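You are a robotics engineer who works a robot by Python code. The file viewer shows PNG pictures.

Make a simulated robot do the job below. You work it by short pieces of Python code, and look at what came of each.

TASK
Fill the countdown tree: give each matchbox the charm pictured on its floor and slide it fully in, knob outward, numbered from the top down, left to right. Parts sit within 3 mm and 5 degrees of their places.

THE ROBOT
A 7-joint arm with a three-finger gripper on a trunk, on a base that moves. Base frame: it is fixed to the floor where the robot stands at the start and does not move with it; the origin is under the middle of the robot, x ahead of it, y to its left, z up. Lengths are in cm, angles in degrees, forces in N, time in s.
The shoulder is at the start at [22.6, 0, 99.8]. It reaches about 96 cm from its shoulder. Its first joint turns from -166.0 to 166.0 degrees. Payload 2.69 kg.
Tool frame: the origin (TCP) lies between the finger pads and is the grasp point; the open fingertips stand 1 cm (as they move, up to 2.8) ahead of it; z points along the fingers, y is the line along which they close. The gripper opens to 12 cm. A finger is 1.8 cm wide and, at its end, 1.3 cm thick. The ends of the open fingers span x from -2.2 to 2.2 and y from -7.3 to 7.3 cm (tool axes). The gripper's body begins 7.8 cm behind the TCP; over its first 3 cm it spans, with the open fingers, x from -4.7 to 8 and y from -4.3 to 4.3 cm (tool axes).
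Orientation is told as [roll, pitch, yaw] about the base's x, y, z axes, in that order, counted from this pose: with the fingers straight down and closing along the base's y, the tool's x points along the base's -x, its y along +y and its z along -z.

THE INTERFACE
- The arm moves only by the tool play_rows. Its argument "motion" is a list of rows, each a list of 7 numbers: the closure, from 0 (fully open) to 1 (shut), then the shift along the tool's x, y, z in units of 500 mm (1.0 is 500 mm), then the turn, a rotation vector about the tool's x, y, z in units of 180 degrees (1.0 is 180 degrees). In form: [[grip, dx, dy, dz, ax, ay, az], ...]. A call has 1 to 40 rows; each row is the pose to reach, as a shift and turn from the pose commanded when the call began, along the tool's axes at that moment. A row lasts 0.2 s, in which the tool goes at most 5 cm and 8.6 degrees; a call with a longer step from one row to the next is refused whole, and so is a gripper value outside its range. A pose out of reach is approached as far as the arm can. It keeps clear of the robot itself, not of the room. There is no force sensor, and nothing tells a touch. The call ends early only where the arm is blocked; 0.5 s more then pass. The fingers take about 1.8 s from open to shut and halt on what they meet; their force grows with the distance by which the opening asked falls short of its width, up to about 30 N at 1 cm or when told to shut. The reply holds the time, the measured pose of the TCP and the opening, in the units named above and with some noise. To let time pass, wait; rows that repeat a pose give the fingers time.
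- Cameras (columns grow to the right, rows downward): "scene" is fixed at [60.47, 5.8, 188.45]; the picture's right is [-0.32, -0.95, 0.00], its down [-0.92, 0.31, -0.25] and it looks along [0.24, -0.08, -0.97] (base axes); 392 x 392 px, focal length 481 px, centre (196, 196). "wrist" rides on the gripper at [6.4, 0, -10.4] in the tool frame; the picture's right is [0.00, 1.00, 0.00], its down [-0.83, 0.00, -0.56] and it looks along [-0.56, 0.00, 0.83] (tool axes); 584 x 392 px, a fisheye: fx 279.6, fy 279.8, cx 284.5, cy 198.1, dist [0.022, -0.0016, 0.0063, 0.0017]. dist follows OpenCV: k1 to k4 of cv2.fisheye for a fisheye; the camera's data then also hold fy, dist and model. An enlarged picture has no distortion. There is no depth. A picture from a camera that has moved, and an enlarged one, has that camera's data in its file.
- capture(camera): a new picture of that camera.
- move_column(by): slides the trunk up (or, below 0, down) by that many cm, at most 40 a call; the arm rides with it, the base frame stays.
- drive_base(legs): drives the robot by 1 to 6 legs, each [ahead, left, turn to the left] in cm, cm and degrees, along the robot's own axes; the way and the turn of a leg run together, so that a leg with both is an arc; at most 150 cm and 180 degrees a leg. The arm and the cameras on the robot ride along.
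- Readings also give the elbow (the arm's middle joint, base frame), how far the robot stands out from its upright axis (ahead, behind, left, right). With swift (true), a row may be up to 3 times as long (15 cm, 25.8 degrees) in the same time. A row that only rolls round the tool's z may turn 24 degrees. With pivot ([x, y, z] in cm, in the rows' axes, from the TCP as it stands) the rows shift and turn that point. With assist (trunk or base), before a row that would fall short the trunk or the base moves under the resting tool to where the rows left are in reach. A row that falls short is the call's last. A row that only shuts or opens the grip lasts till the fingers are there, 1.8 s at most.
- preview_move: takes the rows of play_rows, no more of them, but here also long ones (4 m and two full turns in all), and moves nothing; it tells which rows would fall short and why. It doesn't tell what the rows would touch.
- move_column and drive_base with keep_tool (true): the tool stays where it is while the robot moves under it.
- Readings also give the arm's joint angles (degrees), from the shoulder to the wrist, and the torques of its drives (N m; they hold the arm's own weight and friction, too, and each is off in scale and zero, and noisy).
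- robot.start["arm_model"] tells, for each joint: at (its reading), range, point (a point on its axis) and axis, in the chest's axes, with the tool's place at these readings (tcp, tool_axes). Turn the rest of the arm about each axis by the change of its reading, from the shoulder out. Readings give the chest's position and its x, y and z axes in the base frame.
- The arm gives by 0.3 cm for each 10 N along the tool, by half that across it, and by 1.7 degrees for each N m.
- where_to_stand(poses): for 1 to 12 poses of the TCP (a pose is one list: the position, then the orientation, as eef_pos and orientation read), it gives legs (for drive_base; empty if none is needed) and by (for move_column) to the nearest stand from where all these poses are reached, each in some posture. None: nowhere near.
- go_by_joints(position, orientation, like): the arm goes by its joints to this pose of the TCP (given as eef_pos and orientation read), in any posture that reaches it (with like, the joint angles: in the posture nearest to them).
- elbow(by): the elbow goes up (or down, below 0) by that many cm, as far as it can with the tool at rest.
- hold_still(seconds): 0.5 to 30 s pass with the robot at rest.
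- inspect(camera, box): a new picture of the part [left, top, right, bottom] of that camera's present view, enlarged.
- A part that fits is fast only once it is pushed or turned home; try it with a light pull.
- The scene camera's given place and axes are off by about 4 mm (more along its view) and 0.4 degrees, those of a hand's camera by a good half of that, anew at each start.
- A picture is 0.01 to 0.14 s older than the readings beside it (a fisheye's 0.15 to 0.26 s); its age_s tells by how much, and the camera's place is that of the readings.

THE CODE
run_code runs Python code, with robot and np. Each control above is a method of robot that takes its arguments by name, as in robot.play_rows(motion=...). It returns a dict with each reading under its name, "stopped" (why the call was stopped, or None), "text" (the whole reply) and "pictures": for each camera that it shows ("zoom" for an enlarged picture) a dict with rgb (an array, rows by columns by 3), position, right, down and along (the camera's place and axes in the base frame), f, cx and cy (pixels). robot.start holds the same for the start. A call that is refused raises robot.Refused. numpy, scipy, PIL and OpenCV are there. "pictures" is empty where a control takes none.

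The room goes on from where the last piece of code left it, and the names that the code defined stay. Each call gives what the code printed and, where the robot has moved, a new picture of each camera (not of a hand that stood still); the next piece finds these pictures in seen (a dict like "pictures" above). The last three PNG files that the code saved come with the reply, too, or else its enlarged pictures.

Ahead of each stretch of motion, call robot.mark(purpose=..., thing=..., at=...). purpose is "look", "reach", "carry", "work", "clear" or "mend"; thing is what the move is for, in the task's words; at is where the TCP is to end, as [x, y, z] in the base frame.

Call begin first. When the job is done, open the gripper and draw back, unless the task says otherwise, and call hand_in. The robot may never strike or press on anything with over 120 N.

Request:
begin()

```text
The code runs in /workdir/runs/start0.
clock: 0.0
eef_pos: [48.71, -9.87, 107.34]
orientation: [0.0, 0.0, 0.0]
opening: 12.0
joint angles: [-47.1, 110.3, 45.5, 120.7, 46.5, 112.9, 88.9]
joint torques: [-0.1, 10.77, -5.45, -4.79, -0.13, 0.08, -0.05]
elbow: [46.51, 22.33, 114.48]
trunk travel left (down, up): [-57.5, 3.8]
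robot x, y, heading: [0.29, -0.64, -0.3]
stands out: [55.4, 30.6, 30.6, 30.6]
chest position: [12.58, 0.02, 99.8]
chest axes: [[1.0, 0.0, 0.0], [0.0, 1.0, 0.0], [0.0, 0.0, 1.0]]
at 0 s; pictures: scene, wrist
```

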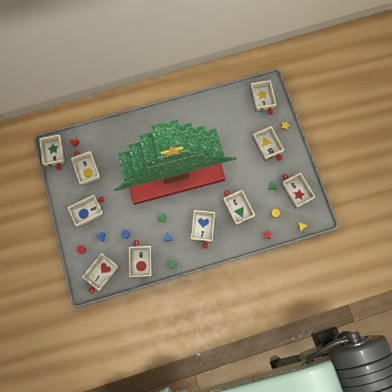

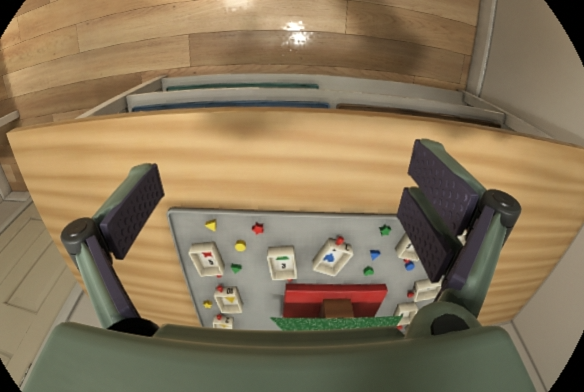

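```python
print(robot.start.keys())
for k,v in robot.start.items():
    if k!='pictures': print(k, v)
for c,p in robot.start['pictures'].items():
    print(c, {k:(v if k!='rgb' else v.shape) for k,v in p.items()})
r=robot.inspect(camera='scene', box=[20,50,350,320])
p=r['pictures']['zoom']; print({k:(v if k!='rgb' else v.shape) for k,v in p.items()})
print(r['text'])
```

```text
dict_keys(['stopped', 'text', 'clock', 'eef_pos', 'orientation', 'opening', 'joint angles', 'joint torques', 'elbow', 'trunk travel left (down, up)', 'robot x, y, heading', 'stands out', 'chest position', 'chest axes', 'pictures', 'arm_model'])
stopped None
text clock: 0.0
eef_pos: [48.71, -9.87, 107.34]
orientation: [0.0, 0.0, 0.0]
opening: 12.0
joint angles: [-47.1, 110.3, 45.5, 120.7, 46.5, 112.9, 88.9]
joint torques: [-0.1, 10.77, -5.45, -4.79, -0.13, 0.08, -0.05]
elbow: [46.51, 22.33, 114.48]
trunk travel left (down, up): [-57.5, 3.8]
robot x, y, heading: [0.29, -0.64, -0.3]
stands out: [55.4, 30.6, 30.6, 30.6]
chest position: [12.58, 0.02, 99.8]
chest axes: [[1.0, 0.0, 0.0], [0.0, 1.0, 0.0], [0.0, 0.0, 1.0]]
clock 0.0
eef_pos [48.71, -9.87, 107.34]
orientation [0.0, 0.0, 0.0]
opening 12.0
joint angles [-47.1, 110.3, 45.5, 120.7, 46.5, 112.9, 88.9]
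joint torques [-0.1, 10.77, -5.45, -4.79, -0.13, 0.08, -0.05]
elbow [46.51, 22.33, 114.48]
trunk travel left (down, up) [-57.5, 3.8]
robot x, y, heading [0.29, -0.64, -0.3]
stands out [55.4, 30.6, 30.6, 30.6]
chest position [12.58, 0.02, 99.8]
chest axes [[1.0, 0.0, 0.0], [0.0, 1.0, 0.0], [0.0, 0.0, 1.0]]
arm_model {'at': [-47.13, 110.31, 45.47, 120.66, 46.54, 112.86, 88.9], 'range': [[-164.0, 164.0], [-66.0, 124.0], [-147.0, 147.0], [2.0, 147.0], [-164.0, 164.0], [-115.0, 115.0], [-172.0, 172.0]], 'point': [[10.0, 0.0, 10.0], [10.0, 0.0, 0.0], [16.89, 7.42, 3.75], [34.23, 22.4, 14.82], [36.59, 12.68, 21.53], [36.15, -9.86, 31.05], [36.15, -9.87, 24.05]], 'axis': [[0.0, 0.0, -1.0], [0.7329, -0.6803, 0.0], [0.638, 0.6873, 0.3471], [0.6823, -0.2958, -0.6685], [-0.0183, -0.9211, 0.3888], [0.9998, -0.0197, 0.0004], [0.0004, -0.0003, -1.0]], 'slides': [False, False, False, False, False, False, False], 'tcp': [36.16, -9.87, 7.51], 'tool_axes': [[-1.0, 0.0005, -0.0004], [0.0005, 1.0, -0.0003], [0.0004, -0.0003, -1.0]]}
scene {'position': array([ 60.47,   5.8 , 188.45]), 'right': array([-0.3177, -0.9482,  0.    ]), 'down': array([-0.918 ,  0.3076, -0.2504]), 'along': array([ 0.2375, -0.0796, -0.9681]), 'f': 481.0, 'cx': 196.0, 'cy': 196.0, 'age_s': 0.066, 'rgb': (392, 392, 3)}
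wrist {'position': array([ 42.46,  -9.91, 117.83]), 'right': array([-0.0051,  1.    , -0.0021]), 'down': array([0.8307, 0.0055, 0.5567]), 'along': array([ 0.5567,  0.0011, -0.8307]), 'f': 279.6, 'cx': 284.5, 'cy': 198.1, 'fy': 279.8, 'dist': array([ 0.022 , -0.0016,  0.0063,  0.0017]), 'model': 'fisheye', 'age_s': 0.175, 'rgb': (392, 584, 3)}
{'position': array([ 60.47,   5.8 , 188.45]), 'right': array([-0.3177, -0.9482,  0.    ]), 'down': array([-0.918 ,  0.3076, -0.2504]), 'along': array([ 0.2375, -0.0796, -0.9681]), 'f': 571.3, 'cx': 209.1, 'cy': 209.1, 'age_s': 0.066, 'rgb': (392, 392, 3)}
1.19 times; it has an f, cx and cy of its own
at 0 s; pictures: 002_zoom.png
```

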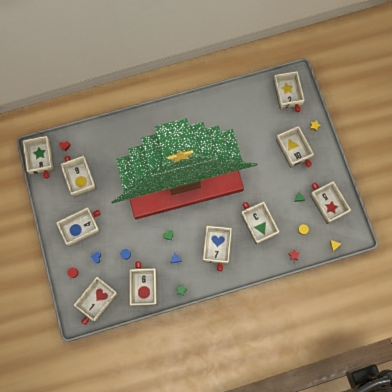

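```python
from PIL import Image
import os
print(os.getcwd(), os.listdir('.'))
Z={}
def zoom(cam, box, name=None):
    r=robot.inspect(camera=cam, box=box)
    p=r['pictures']['zoom']
    if name: Z[name]=p
    return p
def save(im,name,scale=1):
    I=Image.fromarray(np.asarray(im).astype(np.uint8))
    if scale!=1: I=I.resize((int(I.width*scale),int(I.height*scale)),Image.BICUBIC)
    I.save(name)
a=zoom('scene',[30,125,130,225],'a'); b=zoom('scene',[65,205,165,305],'b'); c=zoom('scene',[150,185,250,285],'c'); d=zoom('scene',[225,155,325,255],'d'); e=zoom('scene',[220,70,320,170],'e'); f=zoom('scene',[110,100,240,230],'f')
save(np.hstack([a['rgb'],b['rgb']]),'z1.png',2)
save(np.hstack([c['rgb'],d['rgb']]),'z2.png',2)
save(np.hstack([e['rgb'],f['rgb']]),'z3.png',2)
```

```text
/workdir/runs/start0 ['now.json', '.link', '.new', '.mark', '.shown', 'printed.txt', 'pics']
at 0 s; pictures: z1.png, z2.png, z3.png
```

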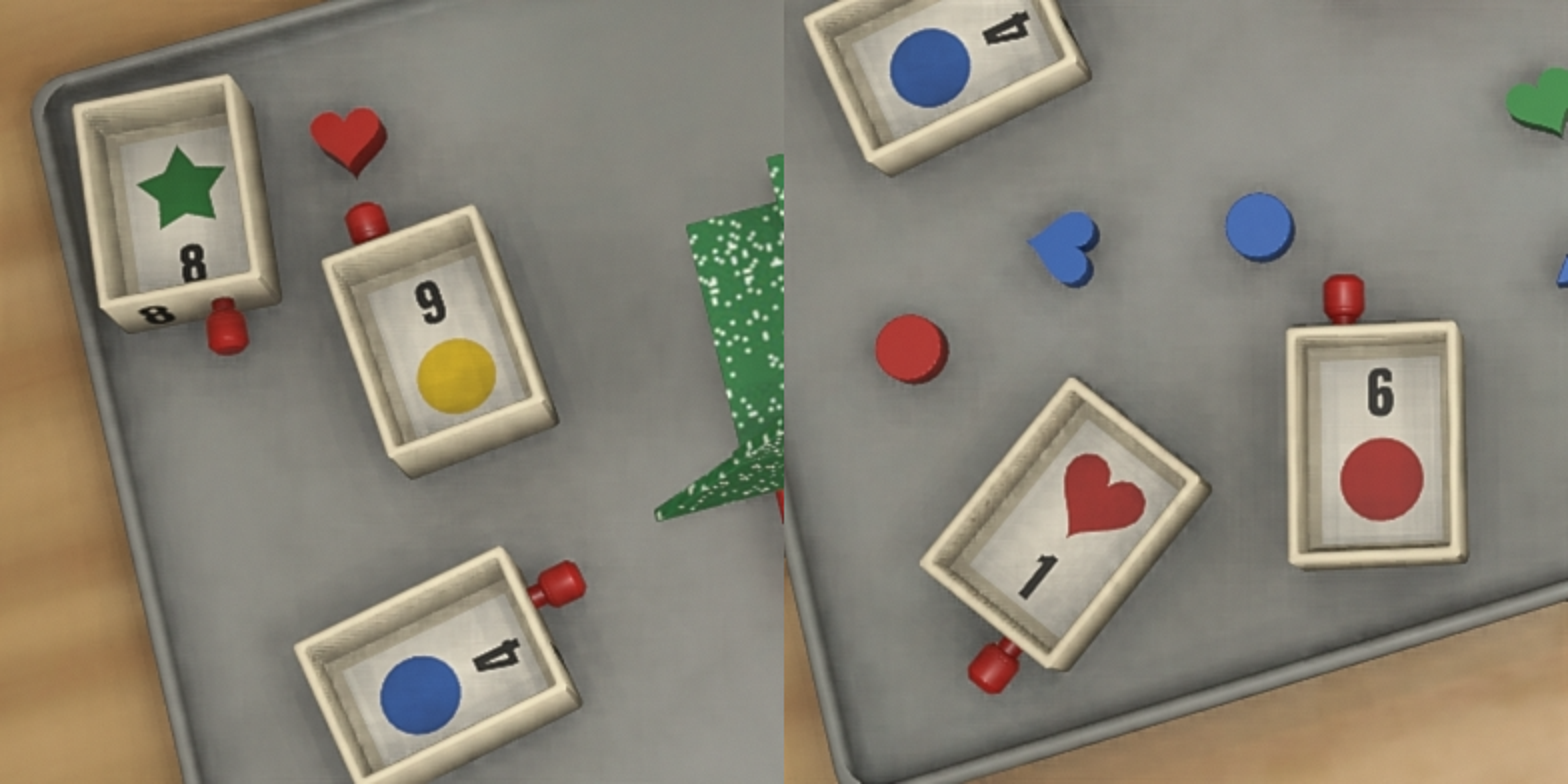

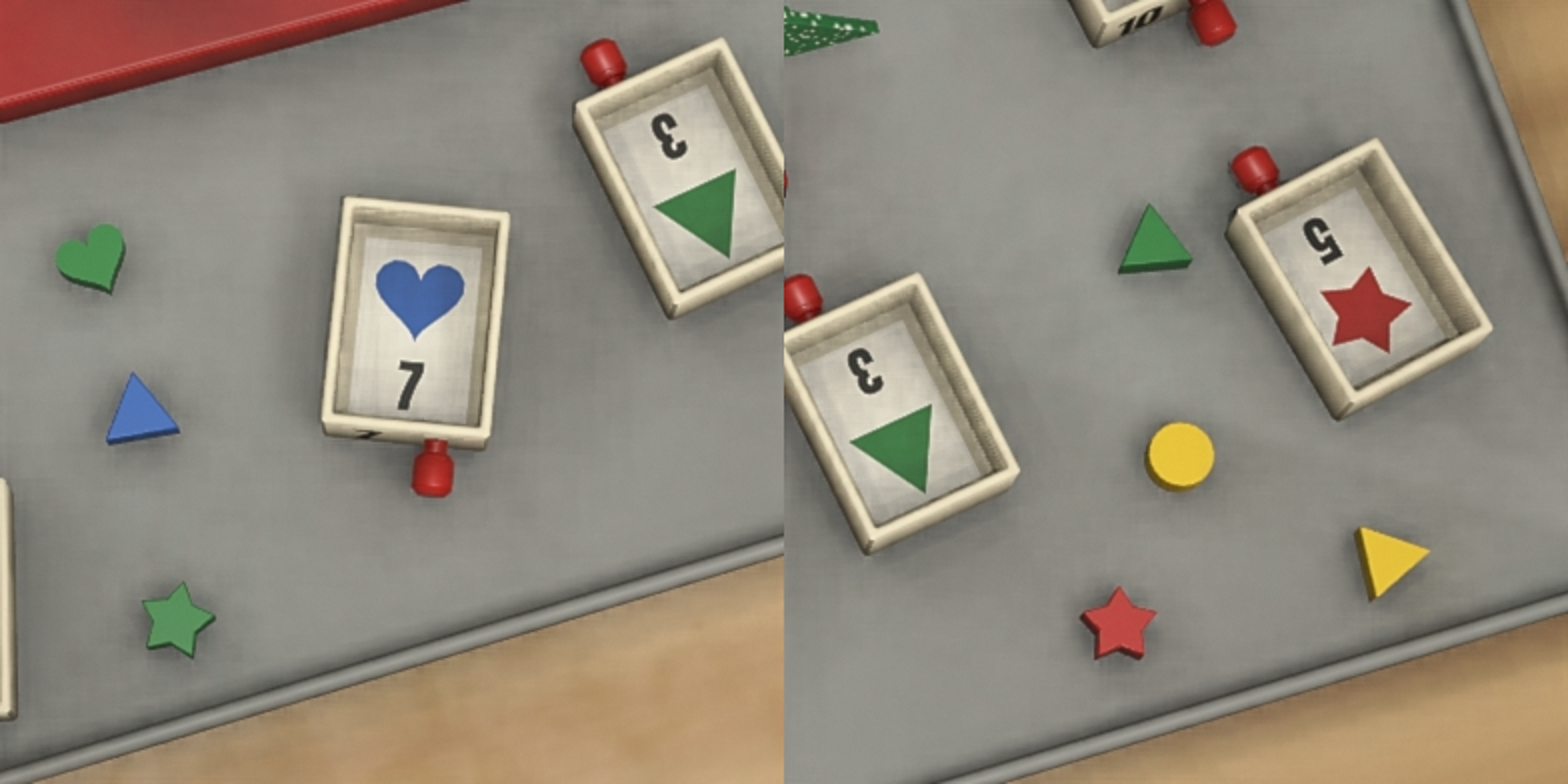

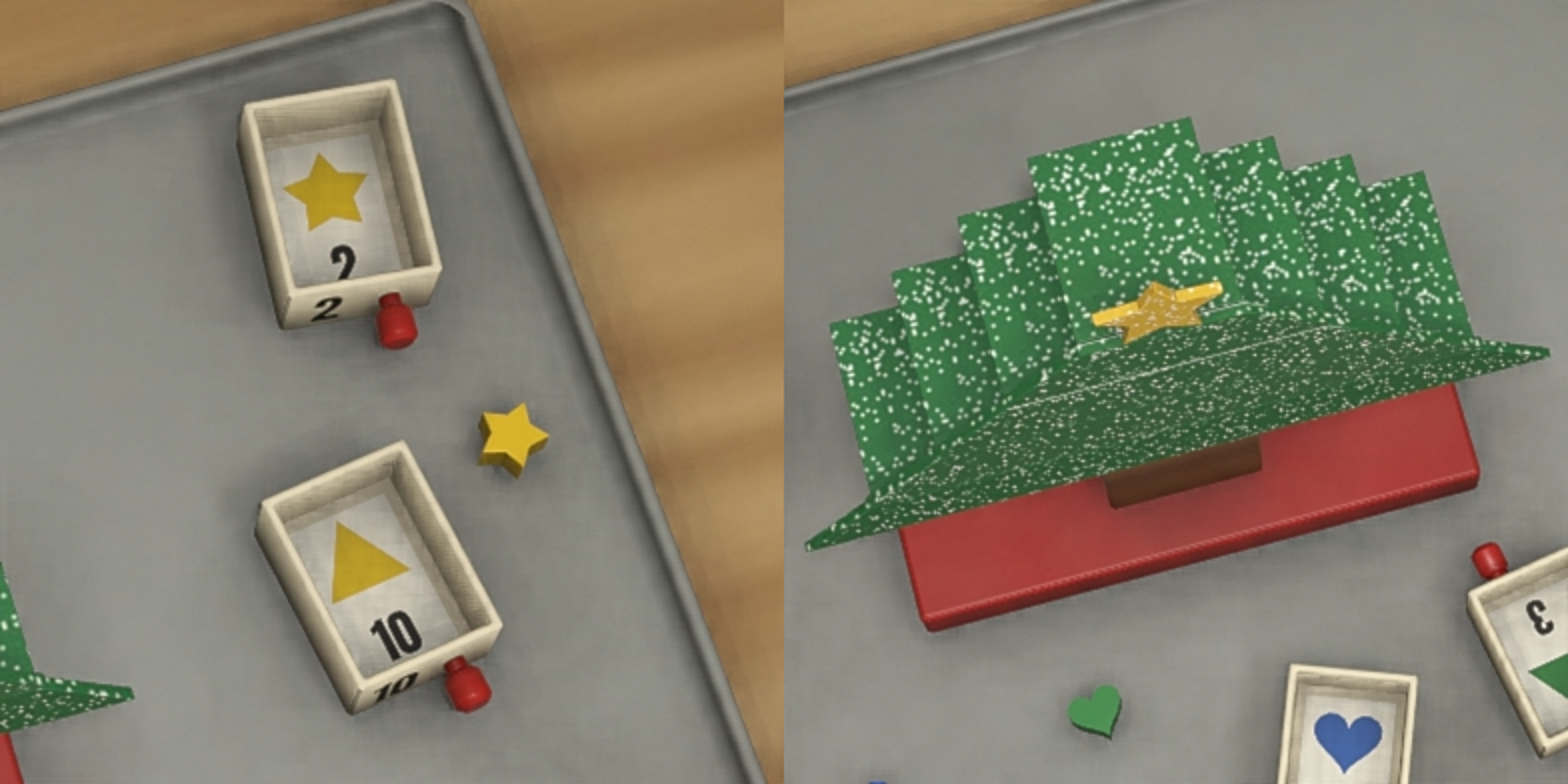

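```python
w=zoom('wrist',[160,170,460,392],'w0')
save(w['rgb'],'z1.png',2)
g=zoom('scene',[135,140,205,210],'g'); h=zoom('scene',[175,125,245,195],'h')
save(np.hstack([g['rgb'],h['rgb']]),'z2.png',2)
save(robot.start['pictures']['wrist']['rgb'],'z3.png',2)
print({k:(v if k!='rgb' else v.shape) for k,v in w.items()})
```

```text
{'position': array([ 42.46,  -9.91, 117.83]), 'right': array([-0.0051,  1.    , -0.0021]), 'down': array([0.8307, 0.0055, 0.5567]), 'along': array([ 0.5567,  0.0011, -0.8307]), 'f': 405.1, 'cx': 230.3, 'cy': 120.0, 'age_s': 0.175, 'rgb': (584, 584, 3)}
at 0 s; pictures: z1.png, z2.png, z3.png
```

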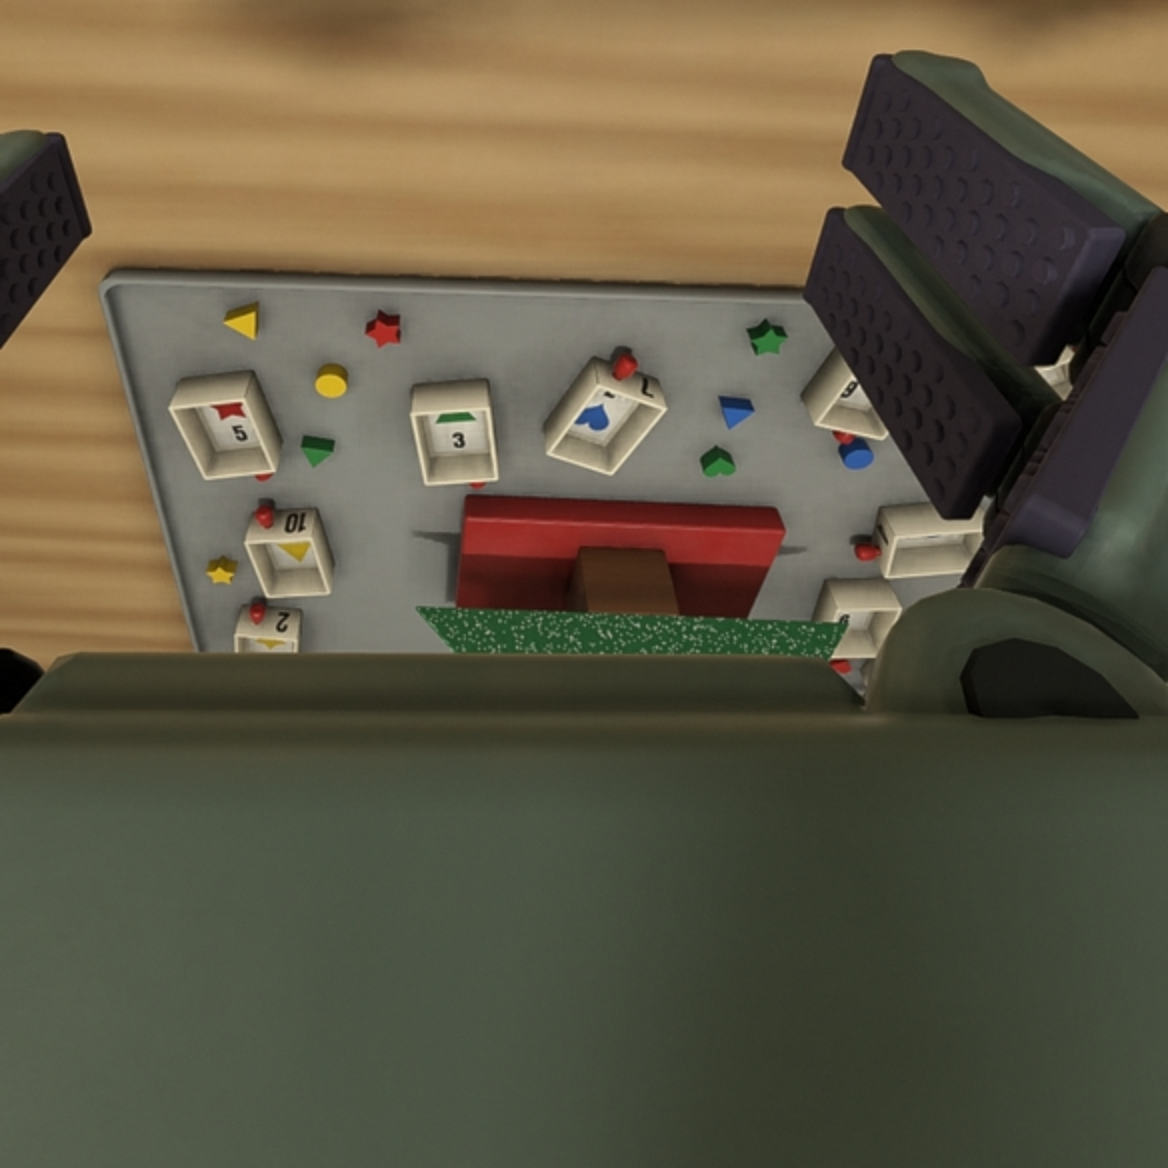

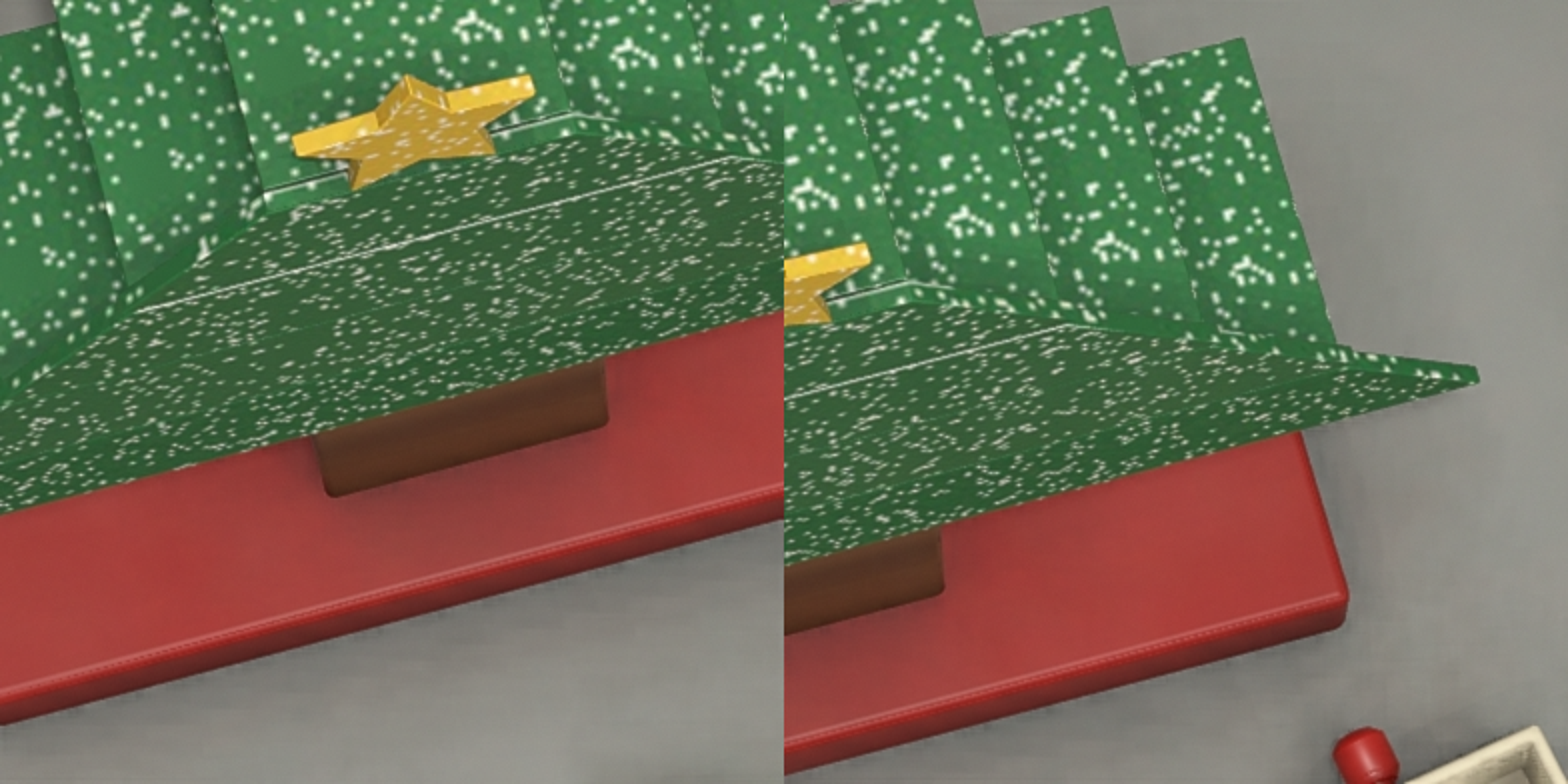

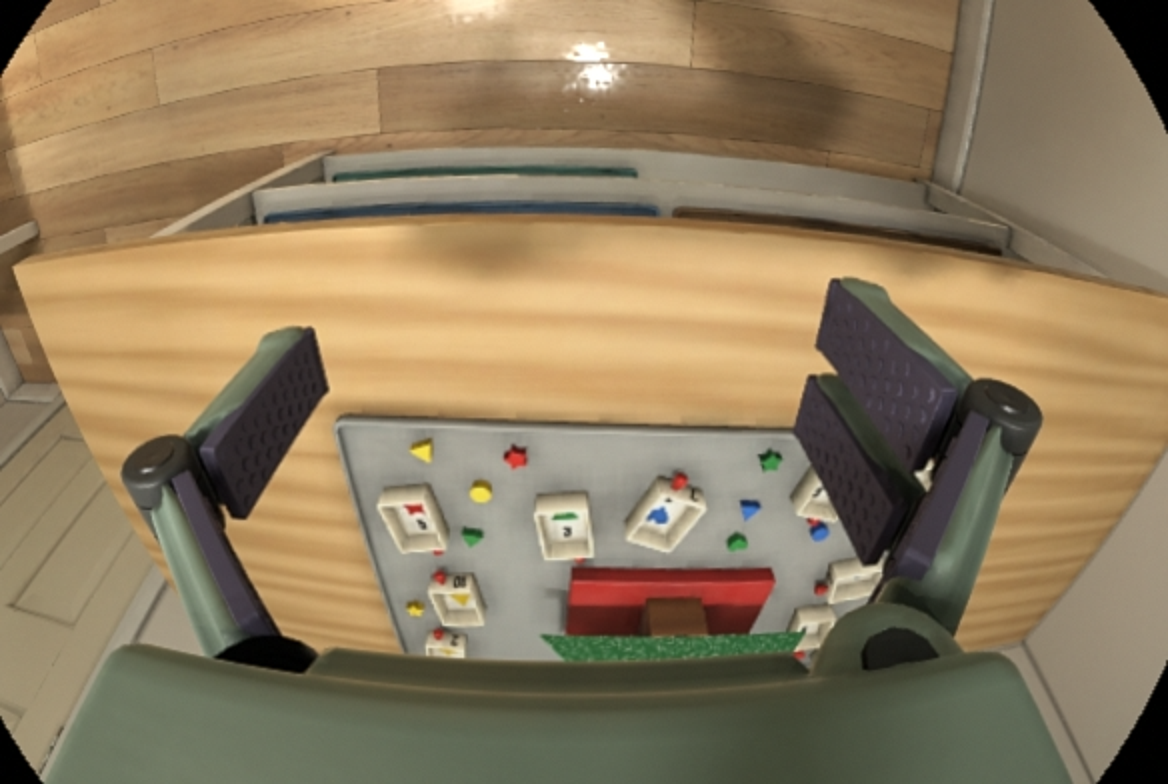

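```python
import cv2
def ray(p,u,v):
    if p.get('model')=='fisheye':
        K=np.array([[p['f'],0,p['cx']],[0,p['fy'],p['cy']],[0,0,1]])
        xd=(u-p['cx'])/p['f']; yd=(v-p['cy'])/p['fy']; td=np.hypot(xd,yd); th=td; k=p['dist']
        for _ in range(20):
            th=th-(th*(1+k[0]*th**2+k[1]*th**4+k[2]*th**6+k[3]*th**8)-td)/(1+3*k[0]*th**2+5*k[1]*th**4+7*k[2]*th**6+9*k[3]*th**8)
        s=np.sin(th)/max(td,1e-9)
        d=p['right']*xd*s+p['down']*yd*s+p['along']*np.cos(th)
    else:
        d=p['right']*(u-p['cx'])/p['f']+p['down']*(v-p['cy'])/p['f']+p['along']
    return np.array(p['position'],float), d/np.linalg.norm(d)
def proj(p,X):
    X=np.asarray(X,float); d=X-p['position']
    x=d@p['right']; y=d@p['down']; z=d@p['along']
    if p.get('model')=='fisheye':
        r=np.hypot(x,y); th=np.arctan2(r,z); k=p['dist']
        td=th*(1+k[0]*th**2+k[1]*th**4+k[2]*th**6+k[3]*th**8)
        return np.stack([p['cx']+p['f']*td*x/np.maximum(r,1e-9), p['cy']+p['fy']*td*y/np.maximum(r,1e-9)],-1)
    return np.stack([p['cx']+p['f']*x/z,p['cy']+p['f']*y/z],-1)
def onz(p,u,v,z):
    o,d=ray(p,u,v); return o+d*(z-o[2])/d[2]
def tri(rays):
    A=np.zeros((3,3)); b=np.zeros(3)
    for o,d in rays:
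        M=np.eye(3)-np.outer(d,d); A+=M; b+=M@o
    X=np.linalg.solve(A,b)
    return X,[np.linalg.norm(np.cross(X-o,d)) for o,d in rays]
np.set_printoptions(precision=2,suppress=True,linewidth=150)
W=Z['w0']
def s2(u): return (u+0.5)/2-0.5
pairs={'ydisc':(('d',1181-784,454),(331,377)),'rstar':(('d',1119-784,621),(383,326)),'gstar':(('c',179,618),(767,334)),'bdisc':(('b',1259-784,226),(857,453)),
 'baseR':(('f',1477-784,473),(466,515)),'baseL':(('f',927-784,618),(783,530)),'tipR':(('f',1550-784,355),(417,607)),'tipL':(('f',806-784,549),(847,624))}
for k,((n,u,v),(a,b)) in pairs.items():
    X,e=tri([ray(Z[n],s2(u),s2(v)),ray(W,s2(a),s2(b))]); print(k,X,np.round(e,2))
S0=robot.start['pictures']['scene']
save(S0['rgb'],'z1.png',3)
```

```text
ydisc [ 77.2  -18.37  81.29] [0.58 0.58]
rstar [ 73.12 -14.95  81.32] [0.56 0.56]
gstar [73.23  7.32 81.99] [0.61 0.61]
bdisc [82.97 15.22 82.15] [0.54 0.54]
baseR [88.08 -9.92 83.04] [0.52 0.52]
baseL [89.   11.39 83.49] [0.53 0.53]
tipR [ 90.07 -13.04  88.44] [0.56 0.56]
tipL [91.43 14.41 88.63] [0.44 0.44]
at 0 s; pictures: z1.png
```

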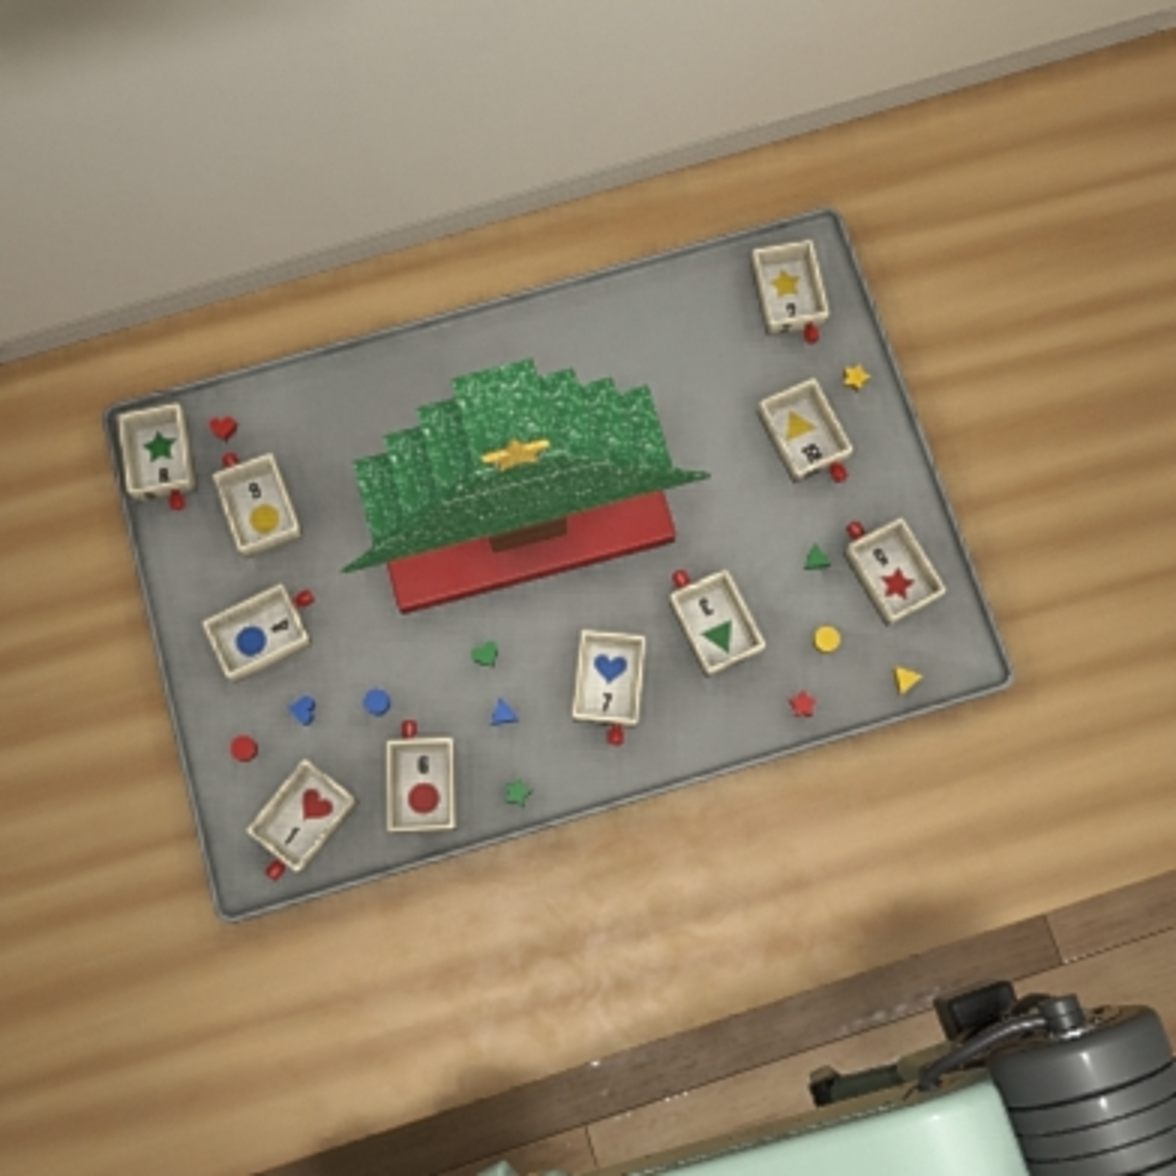

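```python
W0=robot.start['pictures']['wrist']
def s3(u): return (u+0.5)/3-0.5
zt=80.3
print('table far edge',[onz(S0,s3(u),s3(v),zt) for u,v in [(0,365),(600,192),(1176,30)]])
print('wall foot if at floor',[onz(S0,s3(u),s3(v),0) for u,v in [(0,365),(600,192),(1176,30)]])
print('skirt top z=8',[onz(S0,s3(u),s3(v),8) for u,v in [(0,345),(600,172),(1176,8)]])
print('table near edge',[onz(S0,s3(u),s3(v),zt) for u,v in [(255,1176),(700,1025),(1176,868)]])
print('tray',[onz(S0,s3(u),s3(v),81) for u,v in [(105,410),(838,208),(1014,683),(222,922)]])
print('wrist: table near',[onz(W0,s2(u),s2(v),zt) for u,v in [(15,265),(580,220),(1160,300)]])
print('wrist: table side',[onz(W0,s2(u),s2(v),zt) for u,v in [(130,560),(1160,480),(1025,643)]])
print('cab foot',[onz(W0,s2(u),s2(v),0) for u,v in [(325,155),(640,148),(925,183)]])
print('wall left',[onz(W0,s2(u),s2(v),0) for u,v in [(960,10),(935,180)]])
print('right',[onz(W0,s2(u),s2(v),0) for u,v in [(0,230),(40,228),(5,385),(55,385)]])
a=zoom('wrist',[40,20,300,200]); b=zoom('wrist',[330,20,584,220]); save(np.hstack([a['rgb'],b['rgb']]),'z1.png',1.4)
a=zoom('wrist',[0,60,160,330]); b=zoom('wrist',[430,100,584,380]); save(np.hstack([a['rgb'],b['rgb']]),'z2.png',1.4)
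```

```text
table far edge [array([119.79,  36.02,  80.3 ]), array([119.12, -14.82,  80.3 ]), array([118.06, -66.77,  80.3 ])]
wall foot if at floor [array([163.83,  58.46,   0.  ]), array([162.67, -30.13,   0.  ]), array([ 160.82, -120.64,   -0.  ])]
skirt top z=8 [array([162.3 ,  55.59,   8.  ]), array([161.27, -29.6 ,   8.  ]), array([ 159.9 , -116.79,    8.  ])]
table near edge [array([54.16, 32.59, 80.3 ]), array([53.81, -0.38, 80.3 ]), array([ 53.1 , -37.38,  80.3 ])]
tray [array([112.98,  28.77,  81.  ]), array([111.11, -32.85,  81.  ]), array([ 69.65, -31.18,  81.  ]), array([71.62, 30.16, 81.  ])]
wrist: table near [array([ 52.39, -64.47,  80.3 ]), array([53.06, -9.22, 80.3 ]), array([54.68, 53.6 , 80.3 ])]
wrist: table side [array([ 95.5 , -71.22,  80.3 ]), array([82.09, 78.92, 80.3 ]), array([122.47,  75.62,  80.3 ])]
cab foot [array([ 58.66, -63.15,  -0.  ]), array([59.68,  4.45,  0.  ]), array([60.62, 73.27,  0.  ])]
wall left [array([18.7 , 75.49,  0.  ]), array([59.47, 76.02,  0.  ])]
right [array([  61.68, -182.94,    0.  ]), array([  64.08, -162.26,    0.  ]), array([ 117.57, -219.12,    0.  ]), array([ 117.75, -186.17,    0.  ])]
at 0 s; pictures: z1.png, z2.png
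```

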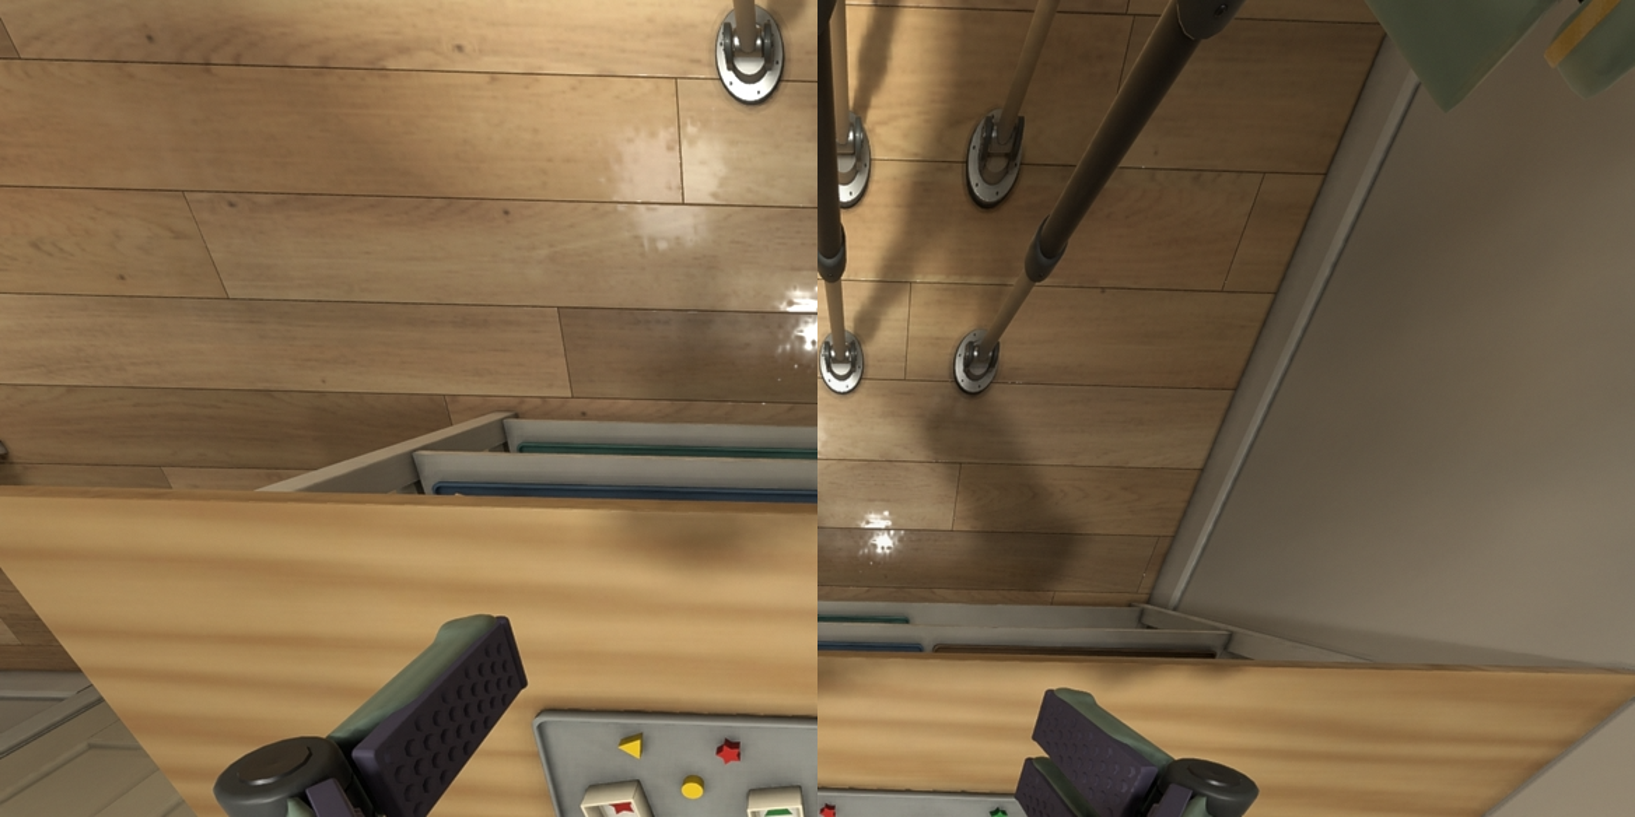

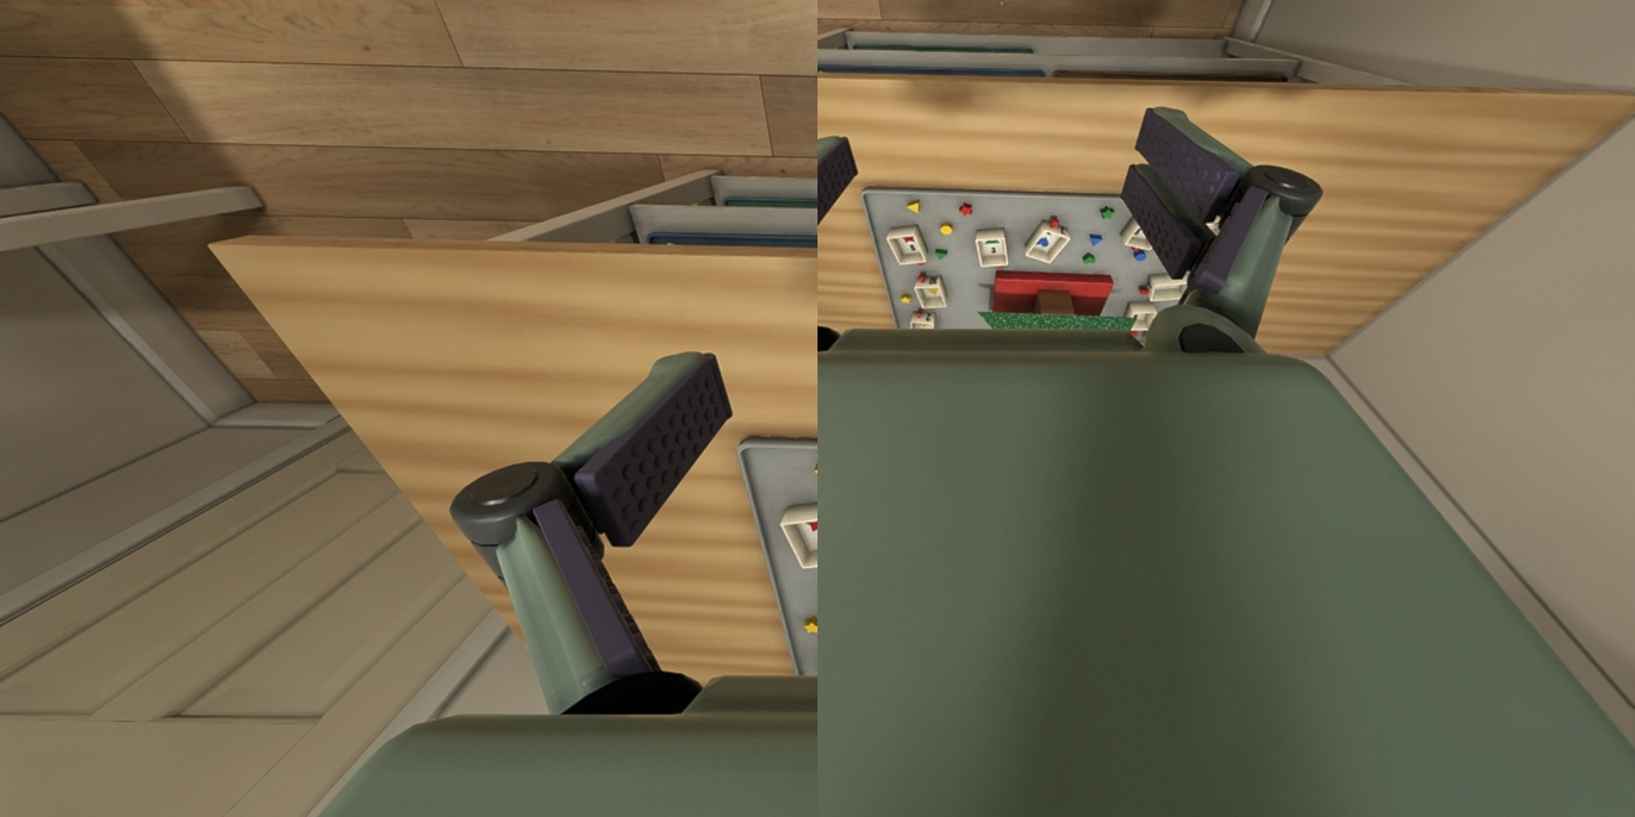

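```python
a=zoom('wrist',[0,0,584,100],'t1'); save(a['rgb'],'z1.png',2)
print({k:(v if k!='rgb' else v.shape) for k,v in a.items()})
b=zoom('wrist',[330,20,584,220],'t2')
print({k:(v if k!='rgb' else v.shape) for k,v in b.items()})
for u,v in [(977,360),(993,160),(840,360),(845,160)]:
    print(onz(b,u/1.4-584,v/1.4,0))
c=zoom('scene',[150,300,392,392],'t3'); save(c['rgb'],'z2.png',2)
c=zoom('scene',[0,0,200,60],'t4'); save(c['rgb'],'z3.png',2)
for u,v in [(0,0),(196,0),(391,0)]:
    o,d=ray(S0,u,v); print(o+d*(120-o[0])/d[0])
```

```text
{'position': array([ 42.46,  -9.91, 117.83]), 'right': array([-0.01,  1.  , -0.  ]), 'down': array([0.83, 0.01, 0.56]), 'along': array([ 0.56,  0.  , -0.83]), 'f': 136.2, 'cx': 291.8, 'cy': 291.8, 'age_s': 0.175, 'rgb': (584, 584, 3)}
{'position': array([ 42.46,  -9.91, 117.83]), 'right': array([-0.01,  1.  , -0.  ]), 'down': array([0.83, 0.01, 0.56]), 'along': array([ 0.56,  0.  , -0.83]), 'f': 257.4, 'cx': 31.8, 'cy': 551.8, 'age_s': 0.175, 'rgb': (584, 584, 3)}
[10.7  15.25  0.  ]
[-14.35  13.62   0.  ]
[ 10.84 -15.25   0.  ]
[-14.24 -13.61   0.  ]
[120.    20.38 118.88]
[120.   -14.15 104.15]
[120.   -66.87  81.66]
at 0 s; pictures: z1.png, z2.png, z3.png
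```

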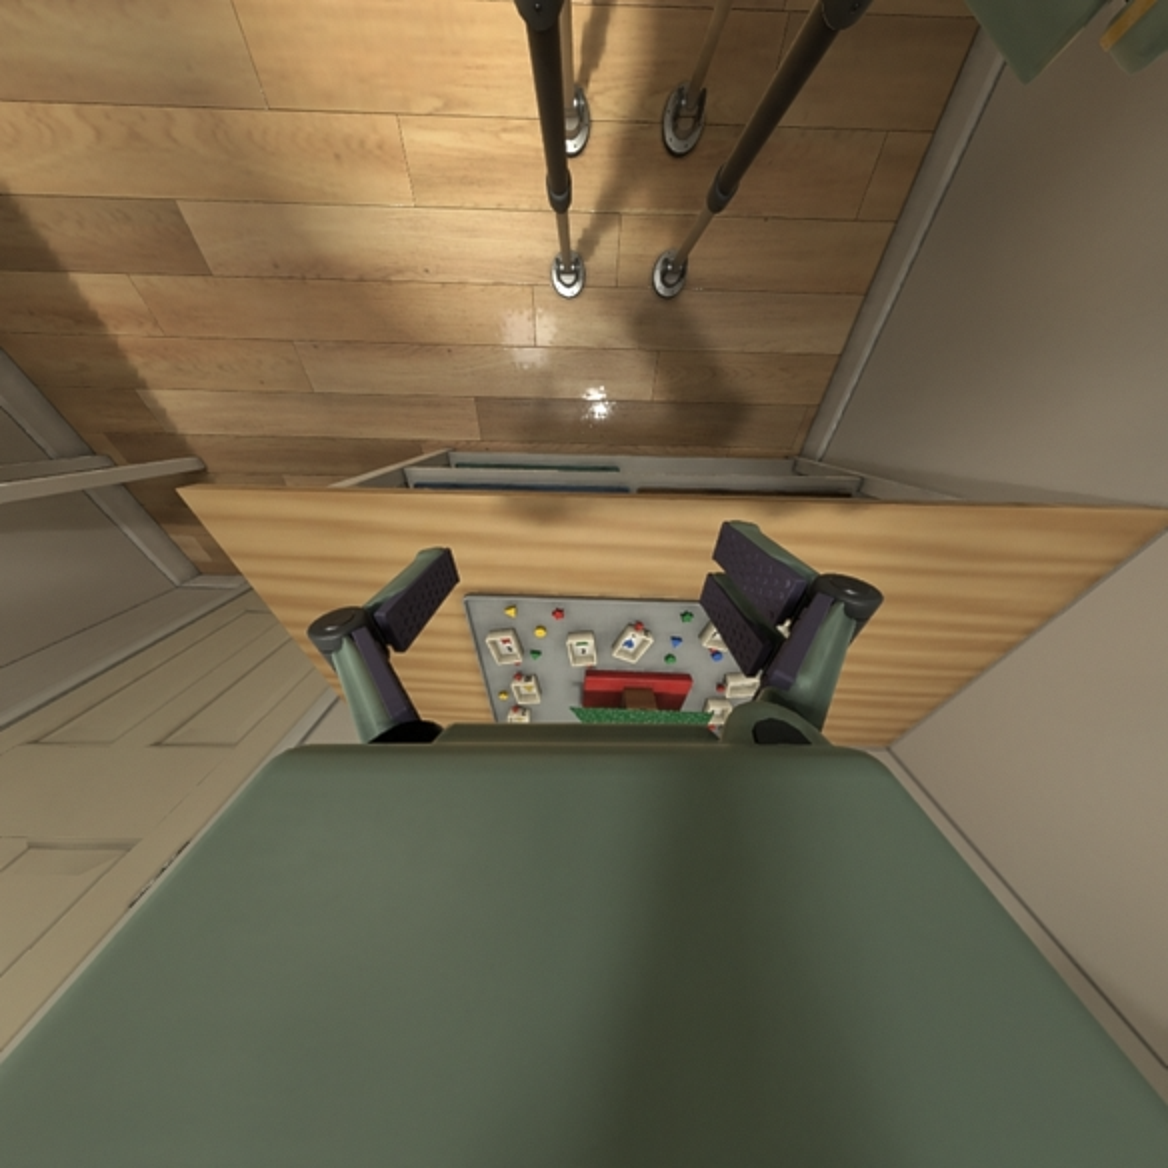

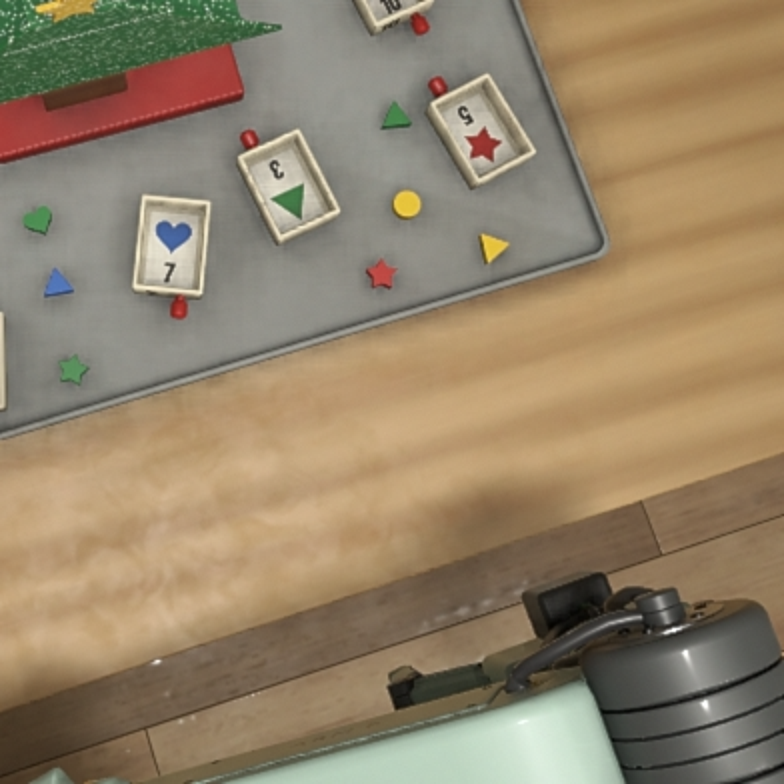

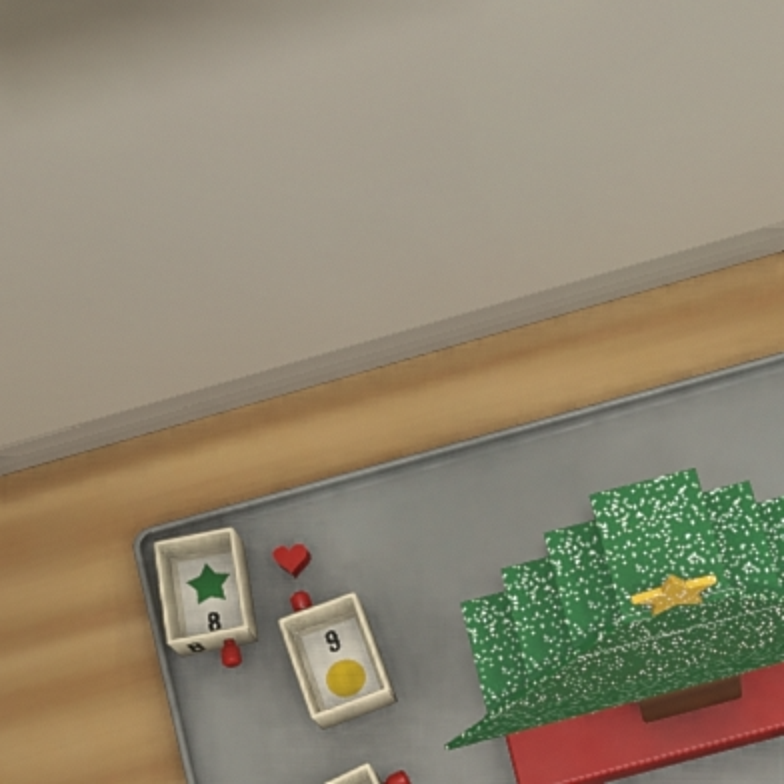

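```python
np.set_printoptions(precision=4,suppress=True,linewidth=150)
for i in range(3):
    r=robot.capture(camera='wrist'); p=r['pictures']['wrist']; print(p['position'],p['right'],p['along'], [k for k in r.keys()])
print(r['text'])
np.set_printoptions(precision=2,suppress=True,linewidth=150)
def onplane(p,u,v,P0,n):
    o,d=ray(p,u,v); return o+d*((np.asarray(P0)-o)@n)/(d@n)
F=Z['f']
tR=onz(F,s2(1550-784),s2(355),88.3); tL=onz(F,s2(806-784),s2(549),88.3); print(tR,tL)
e=(tL-tR)/np.linalg.norm(tL-tR); n=np.array([e[1],-e[0],0]); print('n',n,np.degrees(np.arctan2(n[1],n[0])))
G=Z['g']
for nm,u,v in [('startop',409,90),('starL',294,155),('starR',535,94),('panel top L',268,212),('panel top R',575,137),('line L',135,311),('line R',735,158)]:
    print(nm,onplane(G,s2(u),s2(v),tR,n))
for nm,u,v in [('base TL',927-784,618),('base TR',1477-784,473)]:
    print(nm,onz(F,s2(u),s2(v),82.5))
for D in (6.5,7,7.5):
  print(D)
  for nm,u,v in [('r1L',1029,157),('r1R',1190,117),('r2L',958,217),('r2R',1273,136),('r3L',892,271),('r3R',1351,154),('r4L',830,323),('r4R',1423,171)]:
    print(nm,onplane(F,s2(u-784),s2(v),tR+n*D,n),end=' ')
  print()
C=Z['c']
for u,v in [(343,197),(509,212),(488,436),(322,420)]: print(onz(C,s2(u),s2(v),83.5))
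```

```text
[ 42.46  -9.91 117.83] [-0.0051  1.     -0.0021] [ 0.5567  0.0011 -0.8307] ['stopped', 'text', 'taken', 'pictures']
[ 42.46  -9.91 117.83] [-0.0051  1.     -0.0021] [ 0.5567  0.0011 -0.8307] ['stopped', 'text', 'taken', 'pictures']
[ 42.46  -9.91 117.83] [-0.0051  1.     -0.0021] [ 0.5567  0.0011 -0.8307] ['stopped', 'text', 'taken', 'pictures']
taken
[ 90.19 -13.64  88.3 ] [91.76 14.06 88.3 ]
n [ 1.   -0.06  0.  ] -3.241135218911079
startop [ 90.98   0.33 105.13]
starL [ 91.09   2.39 103.49]
starR [ 90.86  -1.76 103.44]
panel top L [ 91.13   3.02 101.06]
panel top R [ 90.82  -2.4  100.85]
line L [91.28  5.7  97.74]
line R [90.66 -5.28 97.62]
base TL [89.54 10.97 82.5 ]
base TR [ 88.33 -10.52  82.5 ]
6.5
r1L [ 97.62   2.58 102.2 ] r1R [ 97.32  -2.72 102.15] r2L [97.77  5.3  98.86] r2R [97.16 -5.44 98.94] r3L [97.92  7.97 95.7 ] r3R [97.01 -8.18 95.71] r4L [98.07 10.66 92.44] r4R [ 96.85 -10.88  92.48] 
7
r1L [ 98.11   2.53 101.05] r1R [ 97.81  -2.84 100.99] r2L [98.27  5.29 97.66] r2R [97.65 -5.59 97.74] r3L [98.42  8.   94.46] r3R [97.5  -8.37 94.46] r4L [98.58 10.72 91.15] r4R [ 97.34 -11.1   91.19] 
7.5
r1L [98.61  2.49 99.89] r1R [98.3  -2.95 99.83] r2L [98.77  5.29 96.46] r2R [98.15 -5.74 96.54] r3L [98.93  8.03 93.21] r3R [97.99 -8.55 93.22] r4L [99.08 10.79 89.87] r4R [ 97.83 -11.33  89.91] 
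[83.3  -1.31 83.5 ]
[81.38 -5.65 83.5 ]
[75.48 -2.99 83.5 ]
[77.39  1.29 83.5 ]
at 0 s; pictures: none, as the robot has not moved
```

```python
import time
boxpx={1:(100,272),2:(263,96),3:(239,207),4:(86,211),5:(298,190),6:(86,168),7:(203,226),8:(52,150),9:(140,261),10:(268,143)}
chpx={'rheart':(74,142),'ystar':(285,125),'gtri':(272,185),'bdisc':(125,233),'rstar':(267,234),'ydisc':(275,212),'bheart':(101,236),'gstar':(172,263),'rdisc':(81,249),'ytri':(302,226),'gheart':(161,217),'btri':(167,237)}
SB={};SC={}
for k,(u,v) in boxpx.items(): SB[k]=zoom('scene',[u-32,v-32,u+33,v+33])
for k,(u,v) in chpx.items(): SC[k]=zoom('scene',[u-32,v-32,u+33,v+33])
save(np.hstack([SB[2]['rgb'],SB[7]['rgb']]),'z1.png',2)
save(np.hstack([SB[8]['rgb'],SB[10]['rgb']]),'z2.png',2)
save(np.vstack([np.hstack([SC[k]['rgb'][146:246,146:246] for k in list(chpx)[i:i+4]]) for i in (0,4,8)]),'z3.png',4)
print(SB[2]['f'])
```

```text
2900.5
at 0 s; pictures: z1.png, z2.png, z3.png
```

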